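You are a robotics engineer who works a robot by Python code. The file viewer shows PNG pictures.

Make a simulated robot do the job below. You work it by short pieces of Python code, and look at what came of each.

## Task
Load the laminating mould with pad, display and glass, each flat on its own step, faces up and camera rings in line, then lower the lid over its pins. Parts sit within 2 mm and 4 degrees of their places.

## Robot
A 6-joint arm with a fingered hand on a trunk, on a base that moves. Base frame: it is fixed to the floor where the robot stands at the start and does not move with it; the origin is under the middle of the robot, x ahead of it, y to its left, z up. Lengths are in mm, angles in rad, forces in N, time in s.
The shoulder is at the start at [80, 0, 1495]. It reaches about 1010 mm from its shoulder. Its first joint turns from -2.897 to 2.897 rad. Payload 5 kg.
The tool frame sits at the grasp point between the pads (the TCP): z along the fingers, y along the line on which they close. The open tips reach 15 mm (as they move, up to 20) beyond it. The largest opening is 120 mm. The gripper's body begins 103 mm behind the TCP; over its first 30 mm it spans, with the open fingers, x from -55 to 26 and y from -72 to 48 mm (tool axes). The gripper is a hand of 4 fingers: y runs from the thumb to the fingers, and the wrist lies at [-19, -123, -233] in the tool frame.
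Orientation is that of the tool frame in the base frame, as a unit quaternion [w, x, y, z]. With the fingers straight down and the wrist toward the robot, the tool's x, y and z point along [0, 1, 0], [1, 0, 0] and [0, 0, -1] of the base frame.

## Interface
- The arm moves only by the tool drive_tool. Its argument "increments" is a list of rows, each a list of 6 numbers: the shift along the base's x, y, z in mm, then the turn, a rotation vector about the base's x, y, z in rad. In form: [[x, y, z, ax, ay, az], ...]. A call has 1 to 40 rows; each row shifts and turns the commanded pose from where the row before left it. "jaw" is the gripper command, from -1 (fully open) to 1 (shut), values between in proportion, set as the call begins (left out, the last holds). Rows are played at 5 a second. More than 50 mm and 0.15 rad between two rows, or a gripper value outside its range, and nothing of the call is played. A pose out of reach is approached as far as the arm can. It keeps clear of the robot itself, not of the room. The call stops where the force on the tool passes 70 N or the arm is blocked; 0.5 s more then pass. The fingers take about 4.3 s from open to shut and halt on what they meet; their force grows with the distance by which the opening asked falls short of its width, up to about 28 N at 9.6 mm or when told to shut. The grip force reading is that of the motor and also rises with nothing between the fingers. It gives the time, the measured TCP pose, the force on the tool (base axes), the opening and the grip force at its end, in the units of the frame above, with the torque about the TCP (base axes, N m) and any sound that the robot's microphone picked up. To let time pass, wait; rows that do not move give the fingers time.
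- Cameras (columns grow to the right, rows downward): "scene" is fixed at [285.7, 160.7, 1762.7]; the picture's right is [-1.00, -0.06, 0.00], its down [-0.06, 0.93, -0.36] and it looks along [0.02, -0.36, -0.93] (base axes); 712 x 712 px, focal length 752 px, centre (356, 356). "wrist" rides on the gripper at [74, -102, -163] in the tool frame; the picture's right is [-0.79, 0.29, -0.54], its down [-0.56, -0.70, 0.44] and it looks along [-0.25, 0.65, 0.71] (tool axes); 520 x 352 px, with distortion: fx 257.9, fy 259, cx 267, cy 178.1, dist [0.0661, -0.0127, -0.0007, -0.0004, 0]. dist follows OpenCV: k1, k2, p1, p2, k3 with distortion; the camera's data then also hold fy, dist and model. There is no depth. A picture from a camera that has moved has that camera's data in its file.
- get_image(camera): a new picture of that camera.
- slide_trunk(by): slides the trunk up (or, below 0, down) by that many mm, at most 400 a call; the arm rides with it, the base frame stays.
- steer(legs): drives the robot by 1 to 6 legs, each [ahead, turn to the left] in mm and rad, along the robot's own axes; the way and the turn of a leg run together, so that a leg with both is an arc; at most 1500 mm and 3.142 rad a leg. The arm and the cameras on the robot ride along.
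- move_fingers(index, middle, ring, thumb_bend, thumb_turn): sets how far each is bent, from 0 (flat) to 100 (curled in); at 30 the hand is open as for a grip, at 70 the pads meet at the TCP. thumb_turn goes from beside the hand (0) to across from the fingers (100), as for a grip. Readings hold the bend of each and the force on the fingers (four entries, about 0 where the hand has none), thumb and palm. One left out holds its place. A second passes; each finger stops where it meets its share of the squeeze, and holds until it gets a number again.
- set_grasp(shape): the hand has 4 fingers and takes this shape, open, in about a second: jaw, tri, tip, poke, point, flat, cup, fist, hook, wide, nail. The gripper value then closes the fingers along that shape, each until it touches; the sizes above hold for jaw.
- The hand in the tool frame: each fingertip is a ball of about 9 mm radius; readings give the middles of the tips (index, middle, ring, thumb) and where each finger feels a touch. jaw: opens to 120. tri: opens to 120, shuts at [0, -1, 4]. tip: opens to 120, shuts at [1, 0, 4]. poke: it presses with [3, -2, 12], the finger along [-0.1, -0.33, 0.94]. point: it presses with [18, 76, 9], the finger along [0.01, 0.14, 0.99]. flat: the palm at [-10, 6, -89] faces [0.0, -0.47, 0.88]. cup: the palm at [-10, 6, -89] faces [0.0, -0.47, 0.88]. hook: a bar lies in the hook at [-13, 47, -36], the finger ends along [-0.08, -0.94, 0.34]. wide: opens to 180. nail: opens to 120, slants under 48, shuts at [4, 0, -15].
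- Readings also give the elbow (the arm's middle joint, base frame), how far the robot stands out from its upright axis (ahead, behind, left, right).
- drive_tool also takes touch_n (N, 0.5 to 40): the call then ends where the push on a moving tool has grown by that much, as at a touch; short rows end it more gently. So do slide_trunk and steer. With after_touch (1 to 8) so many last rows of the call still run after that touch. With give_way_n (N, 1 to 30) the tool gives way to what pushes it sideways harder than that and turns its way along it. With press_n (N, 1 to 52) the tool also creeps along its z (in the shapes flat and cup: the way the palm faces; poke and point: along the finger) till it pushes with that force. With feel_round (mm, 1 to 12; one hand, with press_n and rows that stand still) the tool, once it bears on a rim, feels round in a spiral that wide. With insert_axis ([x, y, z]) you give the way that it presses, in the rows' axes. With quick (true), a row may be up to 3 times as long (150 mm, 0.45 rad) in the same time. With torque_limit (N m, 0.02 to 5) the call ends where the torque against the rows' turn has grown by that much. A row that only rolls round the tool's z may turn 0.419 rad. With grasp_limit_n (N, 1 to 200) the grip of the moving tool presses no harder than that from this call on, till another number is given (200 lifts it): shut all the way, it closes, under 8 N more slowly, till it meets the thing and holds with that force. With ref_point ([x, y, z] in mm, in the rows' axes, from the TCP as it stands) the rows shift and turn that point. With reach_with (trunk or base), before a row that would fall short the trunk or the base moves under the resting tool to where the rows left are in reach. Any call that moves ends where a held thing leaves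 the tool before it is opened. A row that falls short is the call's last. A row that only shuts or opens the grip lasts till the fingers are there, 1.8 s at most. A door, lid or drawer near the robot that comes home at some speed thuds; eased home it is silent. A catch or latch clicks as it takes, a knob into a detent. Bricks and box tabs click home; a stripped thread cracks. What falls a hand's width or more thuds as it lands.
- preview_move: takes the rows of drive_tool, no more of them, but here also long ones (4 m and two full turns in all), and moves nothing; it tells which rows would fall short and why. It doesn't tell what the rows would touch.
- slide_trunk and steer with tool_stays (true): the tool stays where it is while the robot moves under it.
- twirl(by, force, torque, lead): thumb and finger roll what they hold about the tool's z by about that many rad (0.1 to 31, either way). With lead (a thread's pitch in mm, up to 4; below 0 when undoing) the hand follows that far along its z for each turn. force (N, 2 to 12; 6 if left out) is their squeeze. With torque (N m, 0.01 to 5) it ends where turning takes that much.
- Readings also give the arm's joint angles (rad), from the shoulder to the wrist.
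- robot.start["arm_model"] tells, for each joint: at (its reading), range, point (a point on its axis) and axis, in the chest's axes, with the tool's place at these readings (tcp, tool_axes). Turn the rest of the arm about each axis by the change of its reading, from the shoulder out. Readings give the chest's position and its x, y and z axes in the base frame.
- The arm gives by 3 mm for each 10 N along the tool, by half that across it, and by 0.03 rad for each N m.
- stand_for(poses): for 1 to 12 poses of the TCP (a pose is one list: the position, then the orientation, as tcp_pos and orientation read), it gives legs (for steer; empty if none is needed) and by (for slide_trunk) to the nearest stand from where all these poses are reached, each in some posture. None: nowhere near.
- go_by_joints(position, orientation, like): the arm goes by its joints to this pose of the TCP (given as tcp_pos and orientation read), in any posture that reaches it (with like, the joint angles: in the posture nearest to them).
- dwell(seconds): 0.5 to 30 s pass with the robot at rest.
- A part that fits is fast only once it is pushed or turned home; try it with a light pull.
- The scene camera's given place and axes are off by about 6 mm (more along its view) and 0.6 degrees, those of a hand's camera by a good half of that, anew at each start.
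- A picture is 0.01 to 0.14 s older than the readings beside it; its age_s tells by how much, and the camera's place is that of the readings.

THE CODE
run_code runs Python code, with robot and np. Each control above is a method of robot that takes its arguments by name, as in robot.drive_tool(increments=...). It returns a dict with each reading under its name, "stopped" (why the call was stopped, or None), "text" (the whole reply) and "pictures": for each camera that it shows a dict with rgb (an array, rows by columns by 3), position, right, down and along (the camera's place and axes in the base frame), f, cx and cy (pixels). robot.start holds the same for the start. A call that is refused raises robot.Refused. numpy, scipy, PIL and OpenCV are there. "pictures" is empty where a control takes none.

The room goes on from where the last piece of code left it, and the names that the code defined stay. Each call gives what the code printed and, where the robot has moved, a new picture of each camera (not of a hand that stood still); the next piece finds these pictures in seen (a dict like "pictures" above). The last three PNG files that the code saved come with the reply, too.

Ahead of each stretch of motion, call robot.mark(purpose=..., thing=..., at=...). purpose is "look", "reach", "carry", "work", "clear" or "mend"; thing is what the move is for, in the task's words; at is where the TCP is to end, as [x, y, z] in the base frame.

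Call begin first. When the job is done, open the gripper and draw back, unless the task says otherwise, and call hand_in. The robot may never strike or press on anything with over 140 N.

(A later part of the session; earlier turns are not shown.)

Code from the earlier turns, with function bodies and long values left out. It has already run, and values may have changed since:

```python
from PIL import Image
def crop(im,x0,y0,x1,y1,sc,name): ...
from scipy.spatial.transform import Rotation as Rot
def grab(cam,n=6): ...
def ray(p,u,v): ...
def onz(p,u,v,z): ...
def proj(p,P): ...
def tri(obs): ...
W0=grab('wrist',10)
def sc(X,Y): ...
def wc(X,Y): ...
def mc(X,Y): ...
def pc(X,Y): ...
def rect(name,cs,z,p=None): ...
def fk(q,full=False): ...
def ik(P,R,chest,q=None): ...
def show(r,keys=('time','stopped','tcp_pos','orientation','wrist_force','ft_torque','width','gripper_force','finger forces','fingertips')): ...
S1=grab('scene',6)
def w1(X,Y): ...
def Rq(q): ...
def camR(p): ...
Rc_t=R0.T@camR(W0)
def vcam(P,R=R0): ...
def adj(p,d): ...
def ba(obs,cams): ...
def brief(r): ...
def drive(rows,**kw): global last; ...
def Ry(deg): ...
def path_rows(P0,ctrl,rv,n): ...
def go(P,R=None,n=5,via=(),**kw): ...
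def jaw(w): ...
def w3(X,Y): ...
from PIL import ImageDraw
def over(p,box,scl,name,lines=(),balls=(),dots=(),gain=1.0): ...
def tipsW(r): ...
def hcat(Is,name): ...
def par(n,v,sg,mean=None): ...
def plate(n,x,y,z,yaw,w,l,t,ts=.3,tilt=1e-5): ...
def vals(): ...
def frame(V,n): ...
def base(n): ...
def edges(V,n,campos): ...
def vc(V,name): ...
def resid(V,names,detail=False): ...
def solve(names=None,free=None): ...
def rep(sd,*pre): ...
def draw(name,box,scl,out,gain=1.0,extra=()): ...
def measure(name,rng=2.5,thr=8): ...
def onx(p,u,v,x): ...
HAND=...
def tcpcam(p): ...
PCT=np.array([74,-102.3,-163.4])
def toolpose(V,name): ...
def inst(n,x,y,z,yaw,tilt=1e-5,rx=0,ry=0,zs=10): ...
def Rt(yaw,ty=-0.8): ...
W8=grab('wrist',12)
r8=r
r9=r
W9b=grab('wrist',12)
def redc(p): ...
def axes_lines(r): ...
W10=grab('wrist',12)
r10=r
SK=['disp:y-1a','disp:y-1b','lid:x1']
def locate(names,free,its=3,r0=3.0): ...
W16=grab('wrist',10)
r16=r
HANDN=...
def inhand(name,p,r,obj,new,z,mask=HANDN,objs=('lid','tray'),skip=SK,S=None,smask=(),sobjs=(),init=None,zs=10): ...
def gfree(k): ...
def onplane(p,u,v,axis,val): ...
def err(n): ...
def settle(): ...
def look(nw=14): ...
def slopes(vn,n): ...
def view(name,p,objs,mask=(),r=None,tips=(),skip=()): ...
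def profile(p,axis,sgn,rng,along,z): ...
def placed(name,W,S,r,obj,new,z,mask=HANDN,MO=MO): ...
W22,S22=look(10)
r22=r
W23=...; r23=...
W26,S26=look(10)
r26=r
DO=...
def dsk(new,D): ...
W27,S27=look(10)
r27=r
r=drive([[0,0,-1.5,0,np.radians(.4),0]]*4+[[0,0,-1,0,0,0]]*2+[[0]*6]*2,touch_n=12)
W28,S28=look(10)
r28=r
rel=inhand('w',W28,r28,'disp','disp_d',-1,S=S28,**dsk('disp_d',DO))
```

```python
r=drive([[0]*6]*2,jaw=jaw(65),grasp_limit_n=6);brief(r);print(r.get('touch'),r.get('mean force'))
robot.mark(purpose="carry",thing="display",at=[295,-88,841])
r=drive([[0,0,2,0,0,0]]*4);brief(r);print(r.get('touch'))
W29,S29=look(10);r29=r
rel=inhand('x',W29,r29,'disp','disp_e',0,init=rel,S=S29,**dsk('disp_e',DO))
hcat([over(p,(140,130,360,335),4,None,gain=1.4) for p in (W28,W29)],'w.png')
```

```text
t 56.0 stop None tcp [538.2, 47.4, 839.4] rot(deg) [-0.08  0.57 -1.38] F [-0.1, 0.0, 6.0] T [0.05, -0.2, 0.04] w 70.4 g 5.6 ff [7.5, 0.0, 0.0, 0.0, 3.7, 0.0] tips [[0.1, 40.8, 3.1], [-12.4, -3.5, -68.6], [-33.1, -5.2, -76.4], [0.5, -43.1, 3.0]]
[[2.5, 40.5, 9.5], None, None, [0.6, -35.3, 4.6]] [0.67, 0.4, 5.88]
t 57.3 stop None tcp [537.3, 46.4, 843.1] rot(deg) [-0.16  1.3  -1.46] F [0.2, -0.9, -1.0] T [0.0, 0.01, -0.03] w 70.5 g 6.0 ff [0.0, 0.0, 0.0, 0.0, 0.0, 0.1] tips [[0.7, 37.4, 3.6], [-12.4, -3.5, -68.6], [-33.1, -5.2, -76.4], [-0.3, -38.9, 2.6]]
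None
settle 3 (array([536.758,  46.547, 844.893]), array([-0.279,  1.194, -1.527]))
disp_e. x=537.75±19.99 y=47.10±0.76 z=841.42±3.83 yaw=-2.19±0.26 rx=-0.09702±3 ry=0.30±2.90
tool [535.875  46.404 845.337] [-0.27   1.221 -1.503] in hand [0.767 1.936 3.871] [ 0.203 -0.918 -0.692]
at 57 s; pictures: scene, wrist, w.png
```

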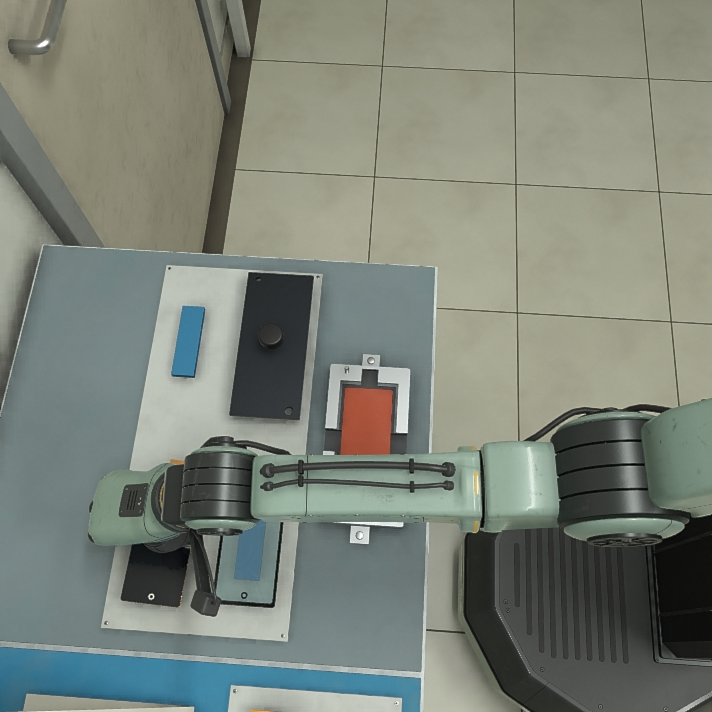

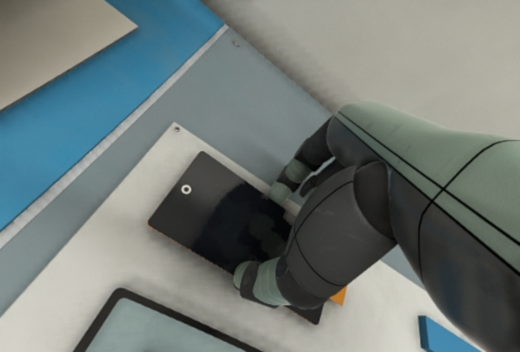

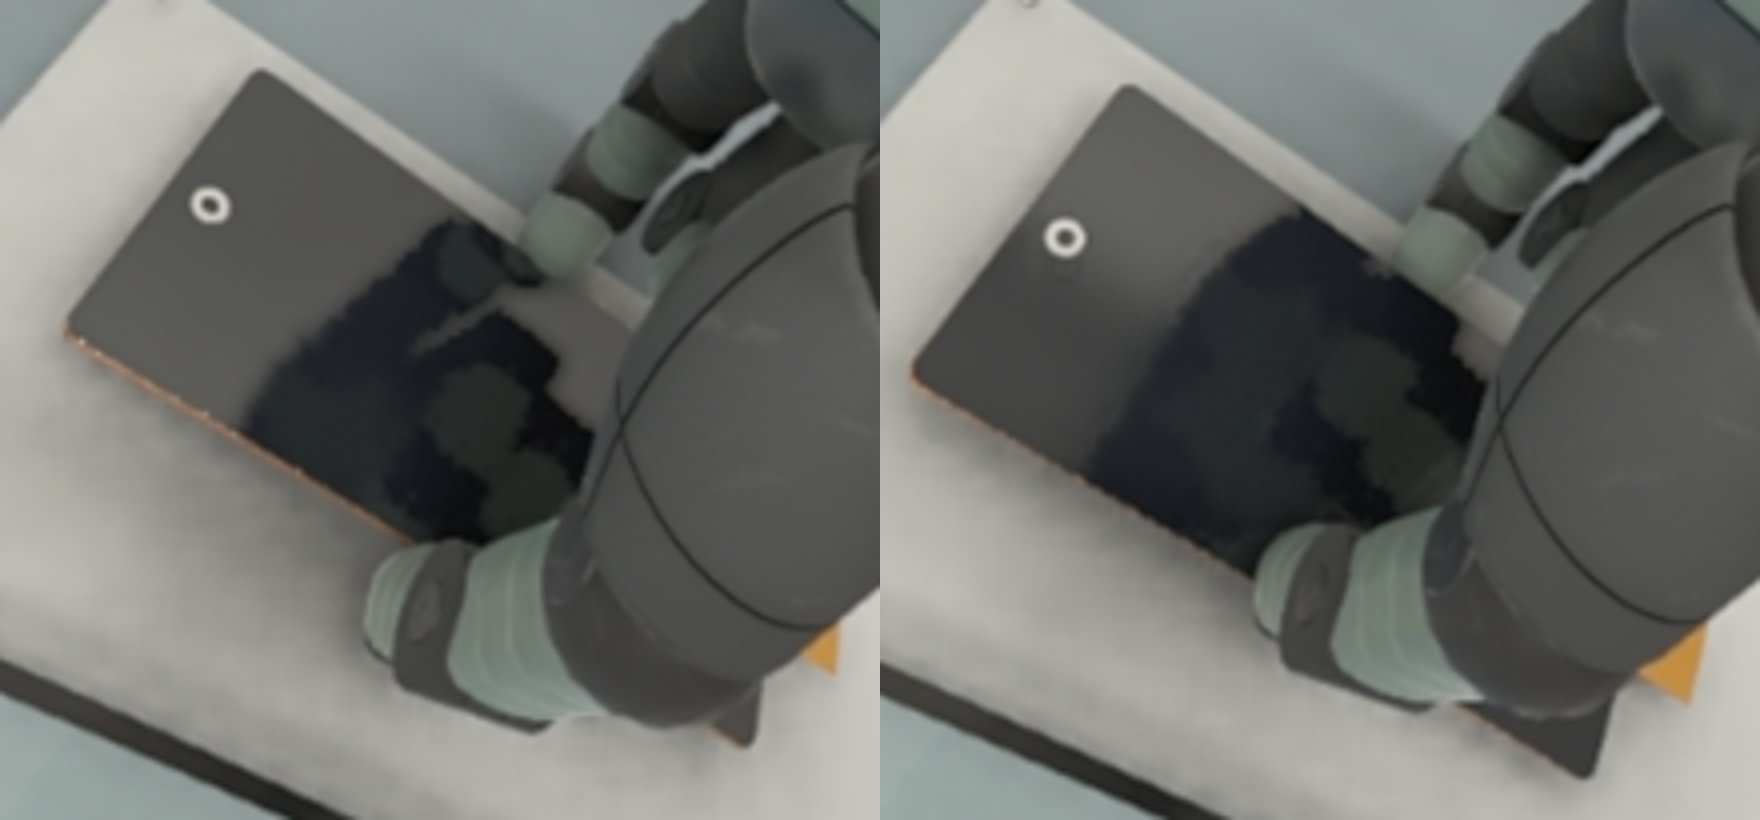

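```python
W30,S30=look(10)
print(np.abs(W30['rgb']-W29['rgb']).mean())
def setinit(W,c,e):
    R=camR(W)@Rc_t.T;P=tcpcam(W)[0];return (R.T@(np.array(c)-P),R.T@Rot.from_euler('xyz',e,degrees=True).as_matrix())
rel=inhand('x',W30,r29,'disp','disp_e',0,init=setinit(W30,[530.5,48,840],[0,-7,-1.8]),S=S30,**dsk('disp_e',DO))
print(resid(vals(),['Wx','Sx'],True))
hcat([draw('Wx',(140,130,360,335),5,None,gain=1.6),draw('Sx',(105,535,200,620),8,None,gain=1.6)],'d.png')
```

```text
settle 3 (array([536.758,  46.547, 844.893]), array([-0.279,  1.194, -1.527]))
3.930521197552447
disp_e. x=530.28±0.41 y=47.40±0.09 z=839.13±1.01 yaw=-2.24±0.20 rx=0.29±0.68 ry=-10.70±0.97
tool [535.875  46.393 845.372] [-0.268  1.225 -1.508] in hand [ 0.892 -5.488  6.361] [  0.594 -11.921  -0.794]
[('Wx', 'disp_e', 'x1', 31, np.float64(0.01), np.float64(0.1)), ('Wx', 'disp_e', 'y1', 38, np.float64(-0.01), np.float64(0.06)), ('Wx', 'disp_e', 'x-1', 26, np.float64(-0.02), np.float64(0.17)), ('Wx', 'tray', 'x1', 12, np.float64(-0.04), np.float64(0.04)), ('Wx', 'tray', 'y1', 42, np.float64(0.06), np.float64(0.06)), ('Wx', 'glass', 'x1', 35, np.float64(-0.02), np.float64(0.08)), ('Wx', 'glass', 'y1', 16, np.float64(-0.05), np.float64(0.04)), ('Sx', 'disp_e', 'x1', 10, np.float64(-0.17), np.float64(0.11)), ('Sx', 'disp_e', 'y1', 38, np.float64(0.01), np.float64(0.13)), ('Sx', 'disp_e', 'x-1', 13, np.float64(-0.1), np.float64(0.18))]
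at 57 s; pictures: d.png
```

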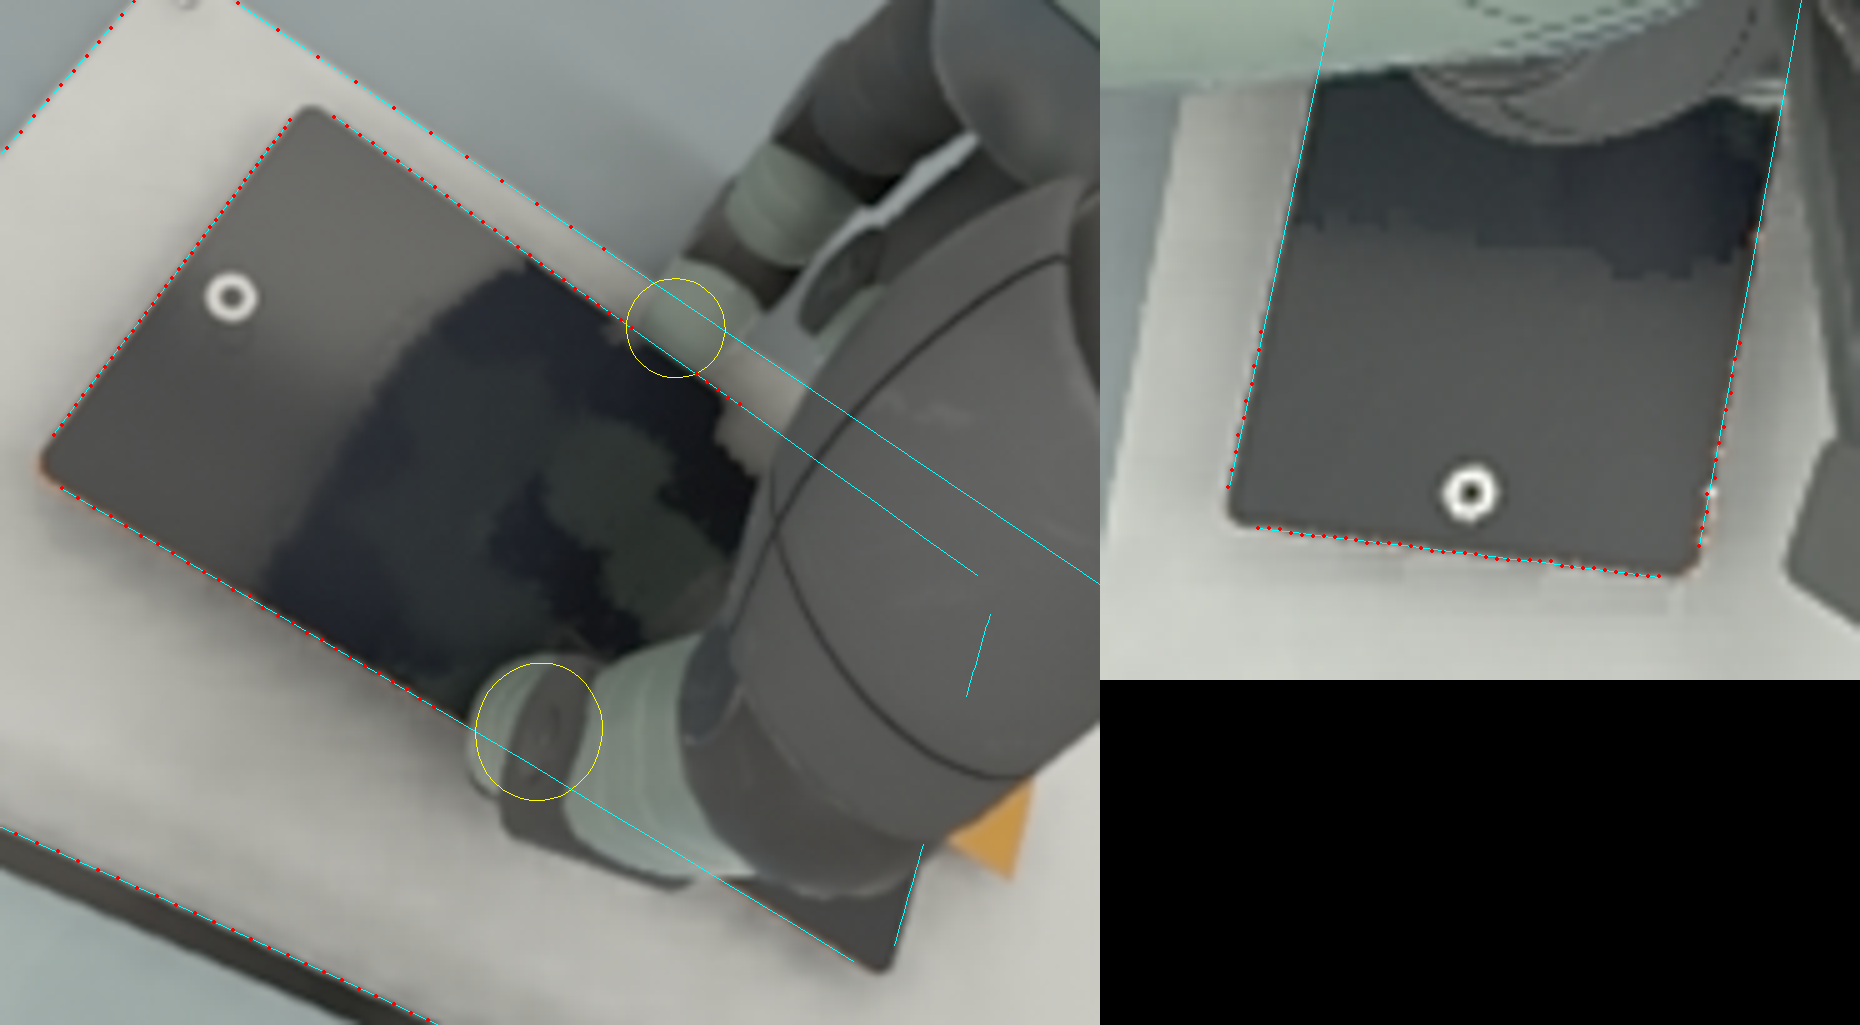

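```python
V=vals();dW=np.array([V[f'W{i}'] for i in range(6)]);dS=np.array([V[f'S{i}'] for i in range(6)])
TC=adj(dict({k:W0[k] for k in('f','fy','cx','cy','dist')},position=PCT,right=Rc_t[:,0],down=Rc_t[:,1],along=Rc_t[:,2]),dW)
st=[('nail72 free',W23,r23),('nail70 free',W10,r10),('nail63 free',W22,r22),('pad held',W16,r16),('disp 2.3N',W28,r28),('6N unloaded',W30,r29),('tip58 5N',W8,r8),('tip unloaded',W9b,r9)]
def sheet(i,box,scl,name):
    Is=[]
    for nm,W,r in st:
        p=dict(TC,rgb=W['rgb']);t=np.array(r['fingertips'][i]);sg=1 if i==0 else -1
        L=[([t,t+22*np.array([0,sg*np.sin(a),-np.cos(a)])],c) for a,c in((0,'cyan'),(.35,'yellow'),(-.35,'red'))]
        I=over(p,box,scl,None,gain=1.7,lines=L);ImageDraw.Draw(I).text((5,5),nm+str(t),fill='white');Is.append(I)
    w,h=Is[0].size;I=Image.new('RGB',(4*w,2*h))
    for k,x in enumerate(Is): I.paste(x,(k%4*w,k//4*h))
    I.save(name)
sheet(0,(260,148,320,218),8,'e.png');sheet(3,(222,248,302,328),6,'f.png')
```

```text
at 57 s; pictures: e.png, f.png
```

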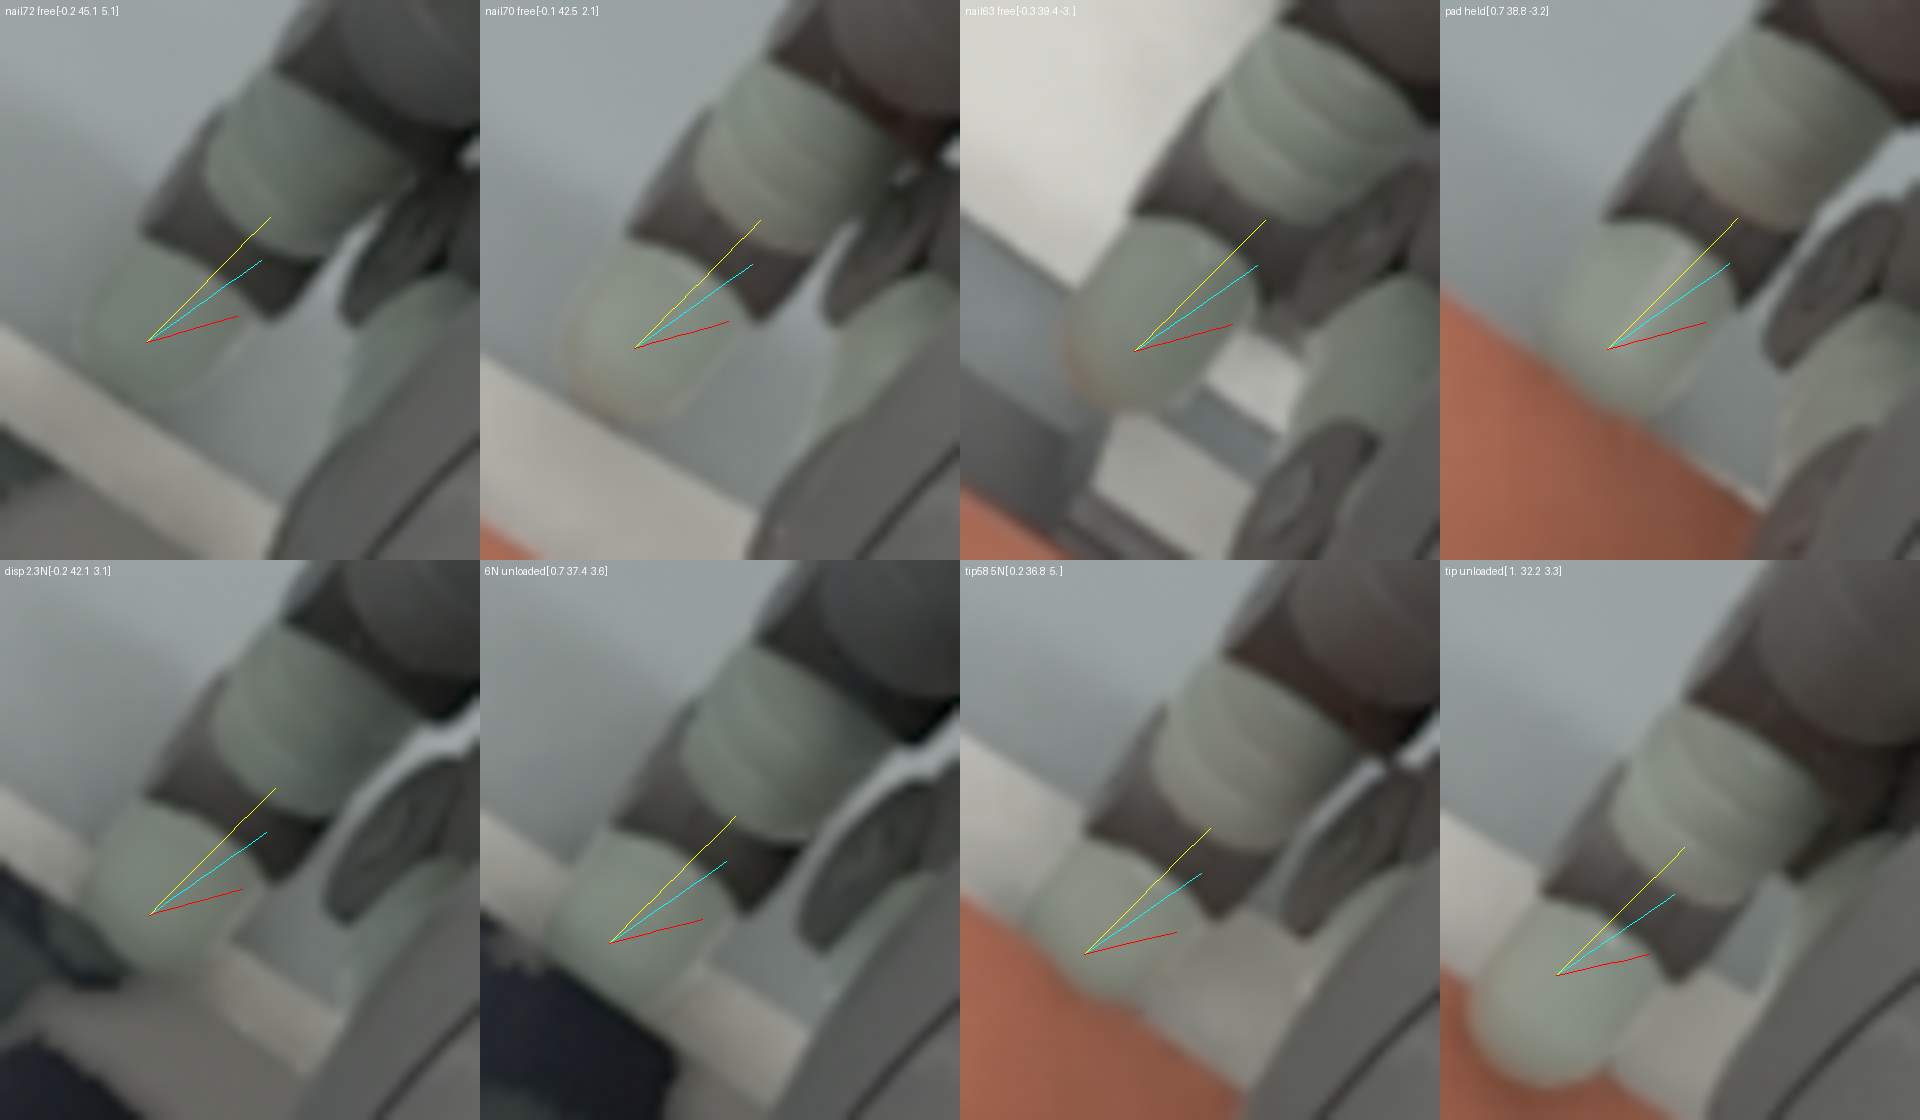

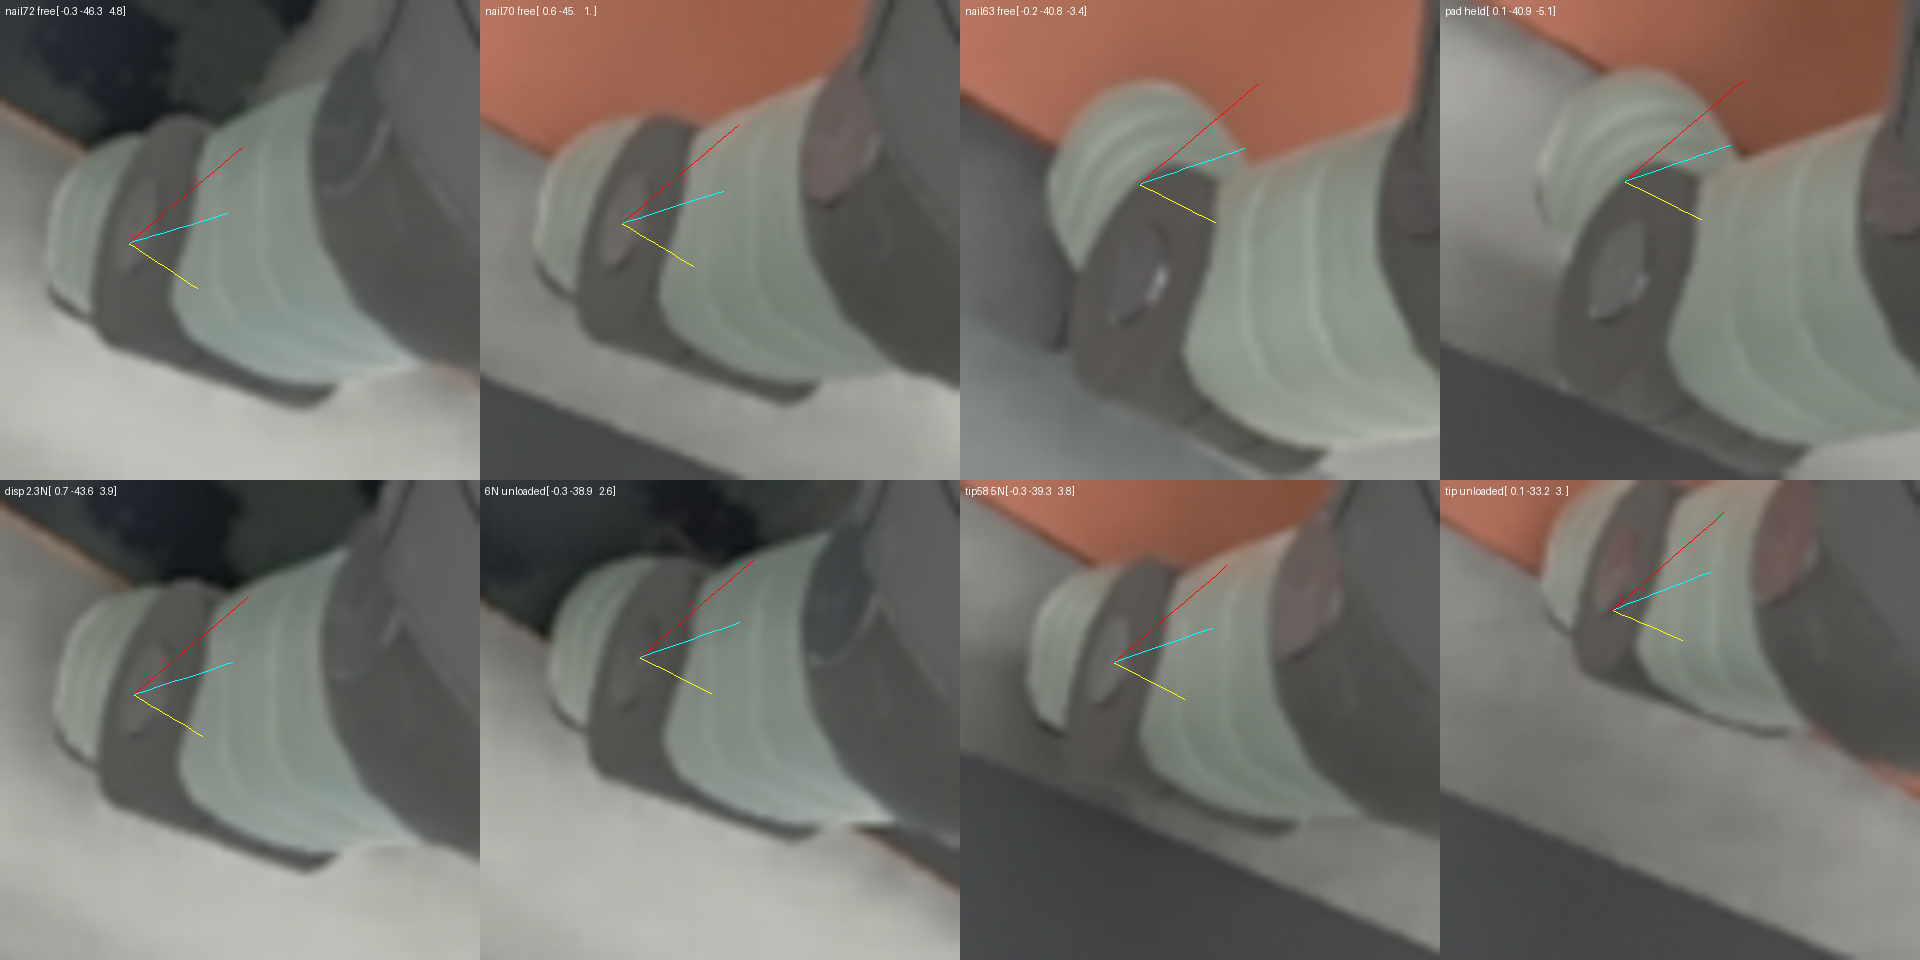

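```python
robot.mark(purpose="mend",thing="display",at=[532,46.5,851])
r=drive([[0,0,2,0,np.radians(-.4),0]]*4,jaw=jaw(70.5),grasp_limit_n=4);brief(r);print(r.get('touch'))
r=drive([[-1,0,-.5,0,0,np.radians(-.15)]]*4+[[0]*6]*2,jaw=jaw(63));brief(r);print(r.get('touch'))
W31,S31=look(10);r31=r
rel=inhand('y',W31,r31,'disp','disp_f',0,init=setinit(W31,[530.5,47.4,838.7],[0,0,-2.2]),S=S31,**dsk('disp_f',DO))
hcat([draw('Wy',(130,130,360,335),5,None,gain=1.6),draw('Sy',(105,535,200,620),8,None,gain=1.6)],'d.png')
```

```text
t 58.4 stop None tcp [537.5, 44.5, 853.4] rot(deg) [ 0.   -0.49 -1.46] F [0.4, -0.9, 0.3] T [0.01, 0.02, 0.01] w 70.8 g 0.1 ff [0.0, 0.1, 0.0, 0.1, 0.1, 0.1] tips [[-0.1, 44.2, 3.8], [-12.3, -4.4, -55.8], [-33.0, -8.8, -65.0], [0.5, -46.0, 2.4]]
None
t 59.9 stop None tcp [534.3, 45.7, 851.4] rot(deg) [ 0.   -0.32 -1.94] F [0.5, 0.0, -0.5] T [-0.01, -0.02, -0.01] w 63.0 g 0.0 ff [0.0, 0.1, 0.0, 0.1, 0.0, 0.1] tips [[0.1, 39.8, -3.3], [-11.7, -4.4, -54.9], [-33.0, -8.8, -65.0], [-0.7, -41.5, -2.8]]
None
settle 3 (array([533.664,  45.487, 851.309]), array([-0.063, -0.466, -1.936]))
disp_f. x=530.00±0.35 y=47.45±0.09 z=838.82±0.73 yaw=-2.00±0.23 rx=0.06425±0.5 ry=0.52±0.39
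tool [532.247  45.854 851.357] [-0.051 -0.437 -1.958] in hand [ 1.532 -2.393 12.513] [ 0.108  0.961 -0.045]
at 60 s; pictures: scene, wrist, d.png
```

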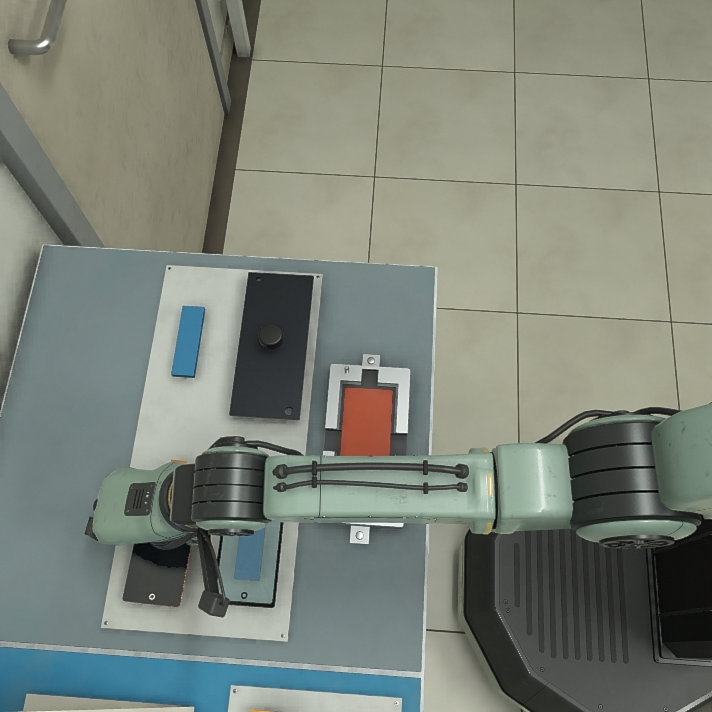

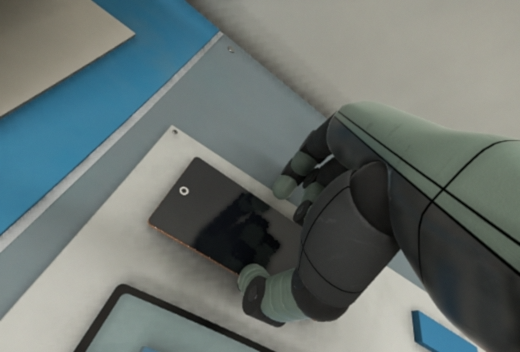

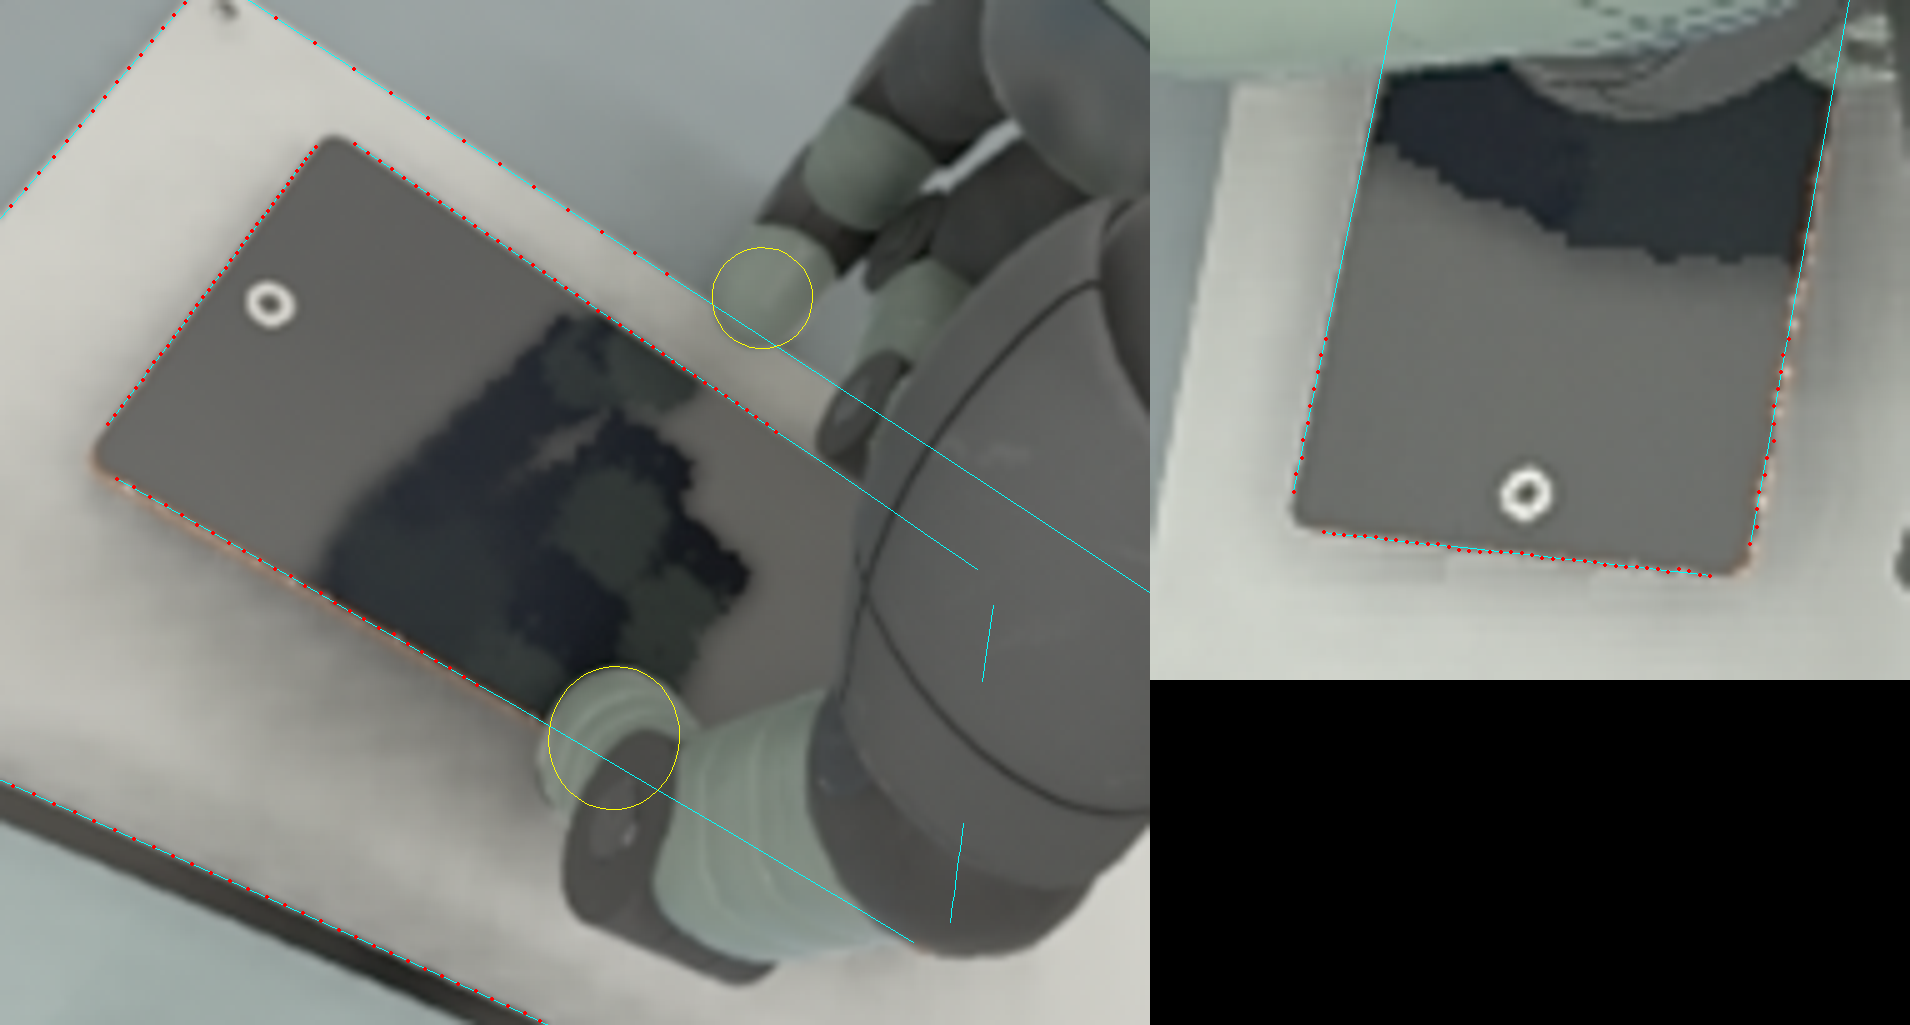

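```python
robot.mark(purpose="mend",thing="display",at=[529.3,46,836])
r=drive([[-1.5,.1,-1.5,0,np.radians(.35),0]]*2+[[0,0,-3,0,0,0]]*2+[[0,0,-1.5,0,0,0]]*2+[[0,0,-1,0,0,0]]*6+[[0]*6]*2,touch_n=9);brief(r);print(r.get('touch'),r.get('mean force'))
W32,S32=look(10);r32=r
rel=inhand('z',W32,r32,'disp','disp_g',0,init=setinit(W32,[530,47.4,838.7],[0,0,-2]),S=S32,**dsk('disp_g',DO))
hcat([draw('Wz',(130,130,360,335),5,None,gain=1.6),draw('Sz',(105,535,200,620),8,None,gain=1.6)],'d.png')
```

```text
t 63.2 stop None tcp [530.1, 46.0, 834.4] rot(deg) [-0.16  0.16 -2.59] F [-1.4, -0.4, 1.5] T [0.02, -0.04, 0.01] w 62.4 g 0.0 ff [1.4, 0.0, 0.0, 0.0, 0.6, 0.0] tips [[0.1, 39.8, -3.3], [-11.7, -4.4, -54.9], [-33.0, -8.8, -65.0], [0.3, -42.4, -4.0]]
[[3.9, 39.8, 7.7], None, None, [-3.6, -41.1, 8.1]] [-0.52, 0.29, 2.69]
settle 3 (array([530.297,  45.501, 834.315]), array([-0.12 ,  0.083, -2.598]))
disp_g. x=526.05±0.98 y=46.90±0.12 z=846.52±4.35 yaw=-1.27±0.23 rx=0.37±2.62 ry=-7.37±2.08
tool [528.814  45.866 834.494] [-0.113  0.135 -2.509] in hand [  0.886  -2.834 -12.023] [ 0.481 -7.509  1.228]
at 63 s; pictures: scene, wrist, d.png
```

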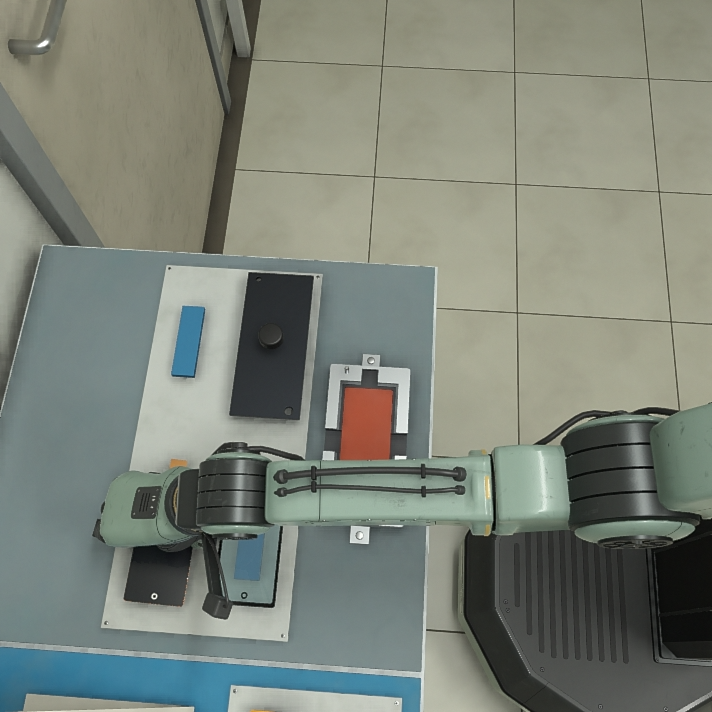

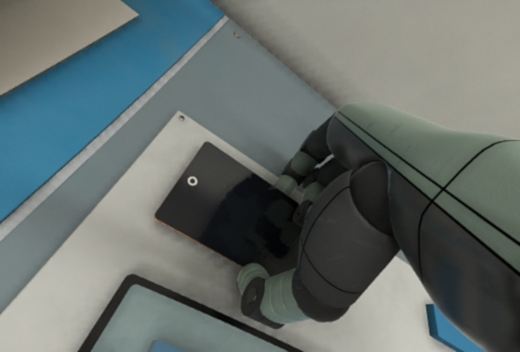

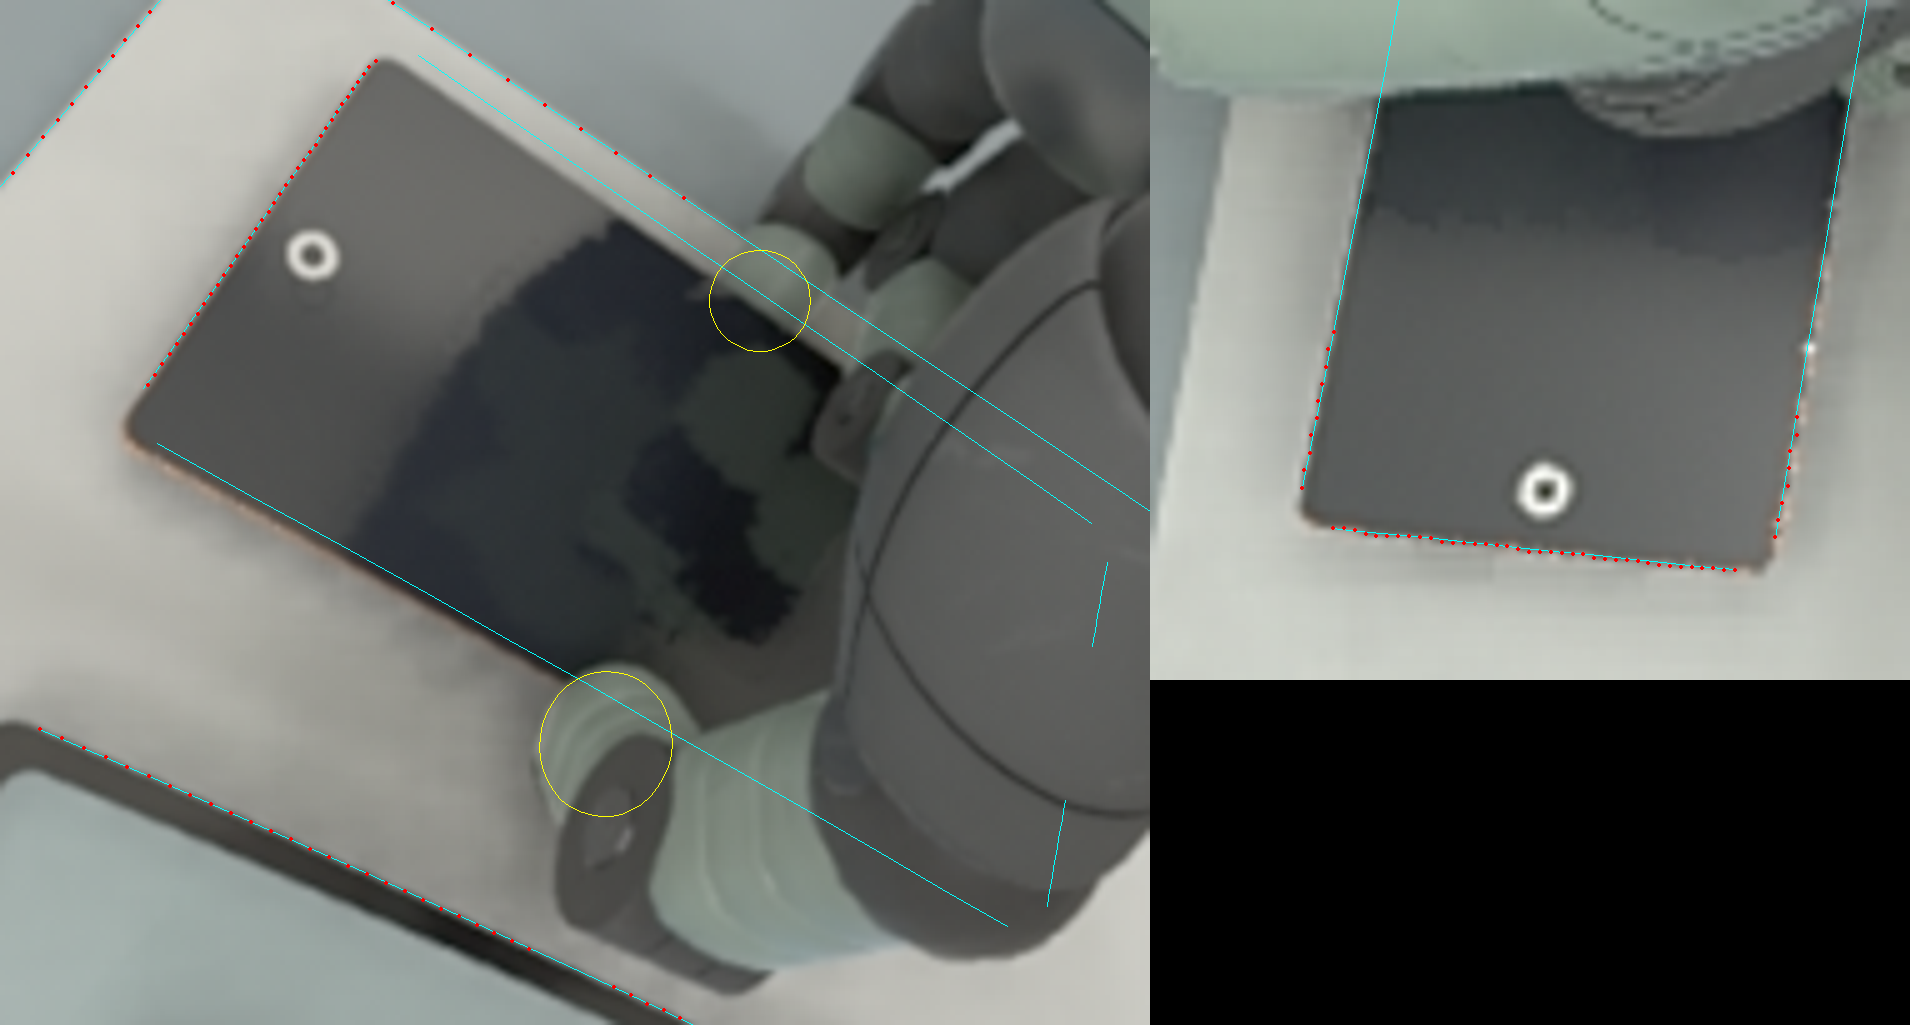

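```python
rel=inhand('z',W32,r32,'disp','disp_g',0,init=setinit(W32,[527.5,47,839.5],[0,-9,-1.3]),S=S32,**dsk('disp_g',DO))
print(resid(vals(),['Wz','Sz'],True))
for sg in(1,-1): print('edge in tool',rel[0]+rel[1]@[sg*33.9,0,0])
Sa=adj(S1,dS);rect('pad rest',[(182.3,306.5),(204.8,307.5),(194.5,375),(171.5,374)],837,Sa);rect('glass rest',[pc(718,275),pc(843,282),pc(798,703),pc(670,694)],837,Sa)
draw('Wz',(130,130,360,335),5,'d.png',gain=1.6)
```

```text
disp_g. x=527.91±0.42 y=46.79±0.09 z=839.06±0.95 yaw=-1.29±0.21 rx=0.62±0.79 ry=-11.00±0.70
tool [528.793  45.818 834.541] [-0.103  0.144 -2.531] in hand [ 0.922 -0.939 -4.514] [  0.726 -11.143   1.22 ]
[('Wz', 'disp_g', 'x1', 23, np.float64(0.02), np.float64(0.08)), ('Wz', 'disp_g', 'y1', 38, np.float64(0.0), np.float64(0.08)), ('Wz', 'disp_g', 'x-1', 25, np.float64(-0.01), np.float64(0.1)), ('Wz', 'tray', 'x1', 12, np.float64(-0.06), np.float64(0.06)), ('Wz', 'tray', 'y1', 43, np.float64(0.08), np.float64(0.07)), ('Wz', 'glass', 'x1', 40, np.float64(-0.01), np.float64(0.09)), ('Wz', 'glass', 'y1', 19, np.float64(-0.07), np.float64(0.03)), ('Sz', 'disp_g', 'x1', 10, np.float64(-0.22), np.float64(0.12)), ('Sz', 'disp_g', 'y1', 38, np.float64(-0.01), np.float64(0.16)), ('Sz', 'disp_g', 'x-1', 9, np.float64(-0.19), np.float64(0.22))]
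edge in tool [  1.63   32.314 -11.066]
edge in tool [  0.214 -34.193   2.037]
pad rest c [ 539.882 -211.313  837.   ] w 30.5 l 97.7 yaw w 1.12 l 0.50
glass rest c [424.413  38.631 837.   ] w 30.7 l 99.6 yaw w 0.47 l 0.53
at 63 s; pictures: d.png
```

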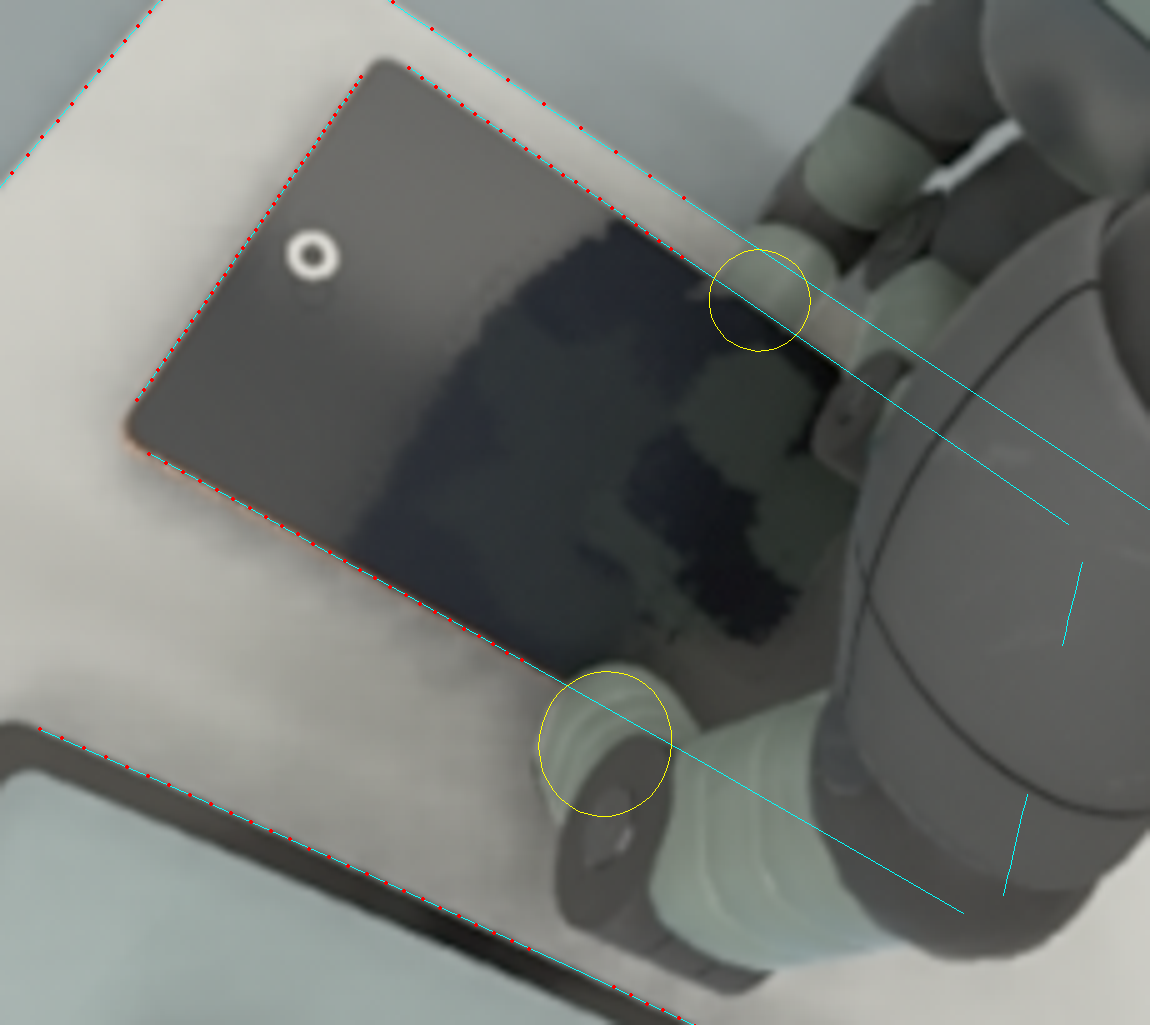

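```python
robot.mark(purpose="mend",thing="display",at=[529,46,849])
r=drive([[1.5,0,2,0,0,0]]*2+[[0,0,2.5,0,np.radians(.15),0]]*4);brief(r);print(r.get('touch'))
W33,S33=look(10);r33=r
rel=inhand('A',W33,r33,'disp','disp_h',0,init=setinit(W33,[528,46.8,838.7],[0,0,-1.3]),S=S33,**dsk('disp_h',DO))
hcat([draw('WA',(130,130,360,335),5,None,gain=1.6),draw('SA',(105,535,200,620),8,None,gain=1.6)],'d.png')
```

```text
t 64.6 stop None tcp [532.4, 46.6, 846.8] rot(deg) [-0.16  0.49 -2.51] F [0.6, 0.6, 0.4] T [-0.03, -0.01, -0.02] w 62.4 g 0.0 ff [0.1, 0.0, 0.0, 0.0, 0.0, 0.0] tips [[-0.3, 41.0, -3.6], [-11.7, -4.4, -54.9], [-33.0, -8.8, -65.0], [0.3, -42.4, -4.0]]
None
settle 3 (array([533.054,  46.283, 845.448]), array([-0.271,  0.524, -2.433]))
disp_h. x=528.51±0.36 y=46.86±0.09 z=838.96±0.78 yaw=-1.24±0.23 rx=-0.24±0.50 ry=0.35±0.44
tool [531.948  46.815 846.099] [-0.238  0.541 -2.471] in hand [-0.071 -3.373  7.172] [-0.001 -0.187  1.236]
at 65 s; pictures: scene, wrist, d.png
```

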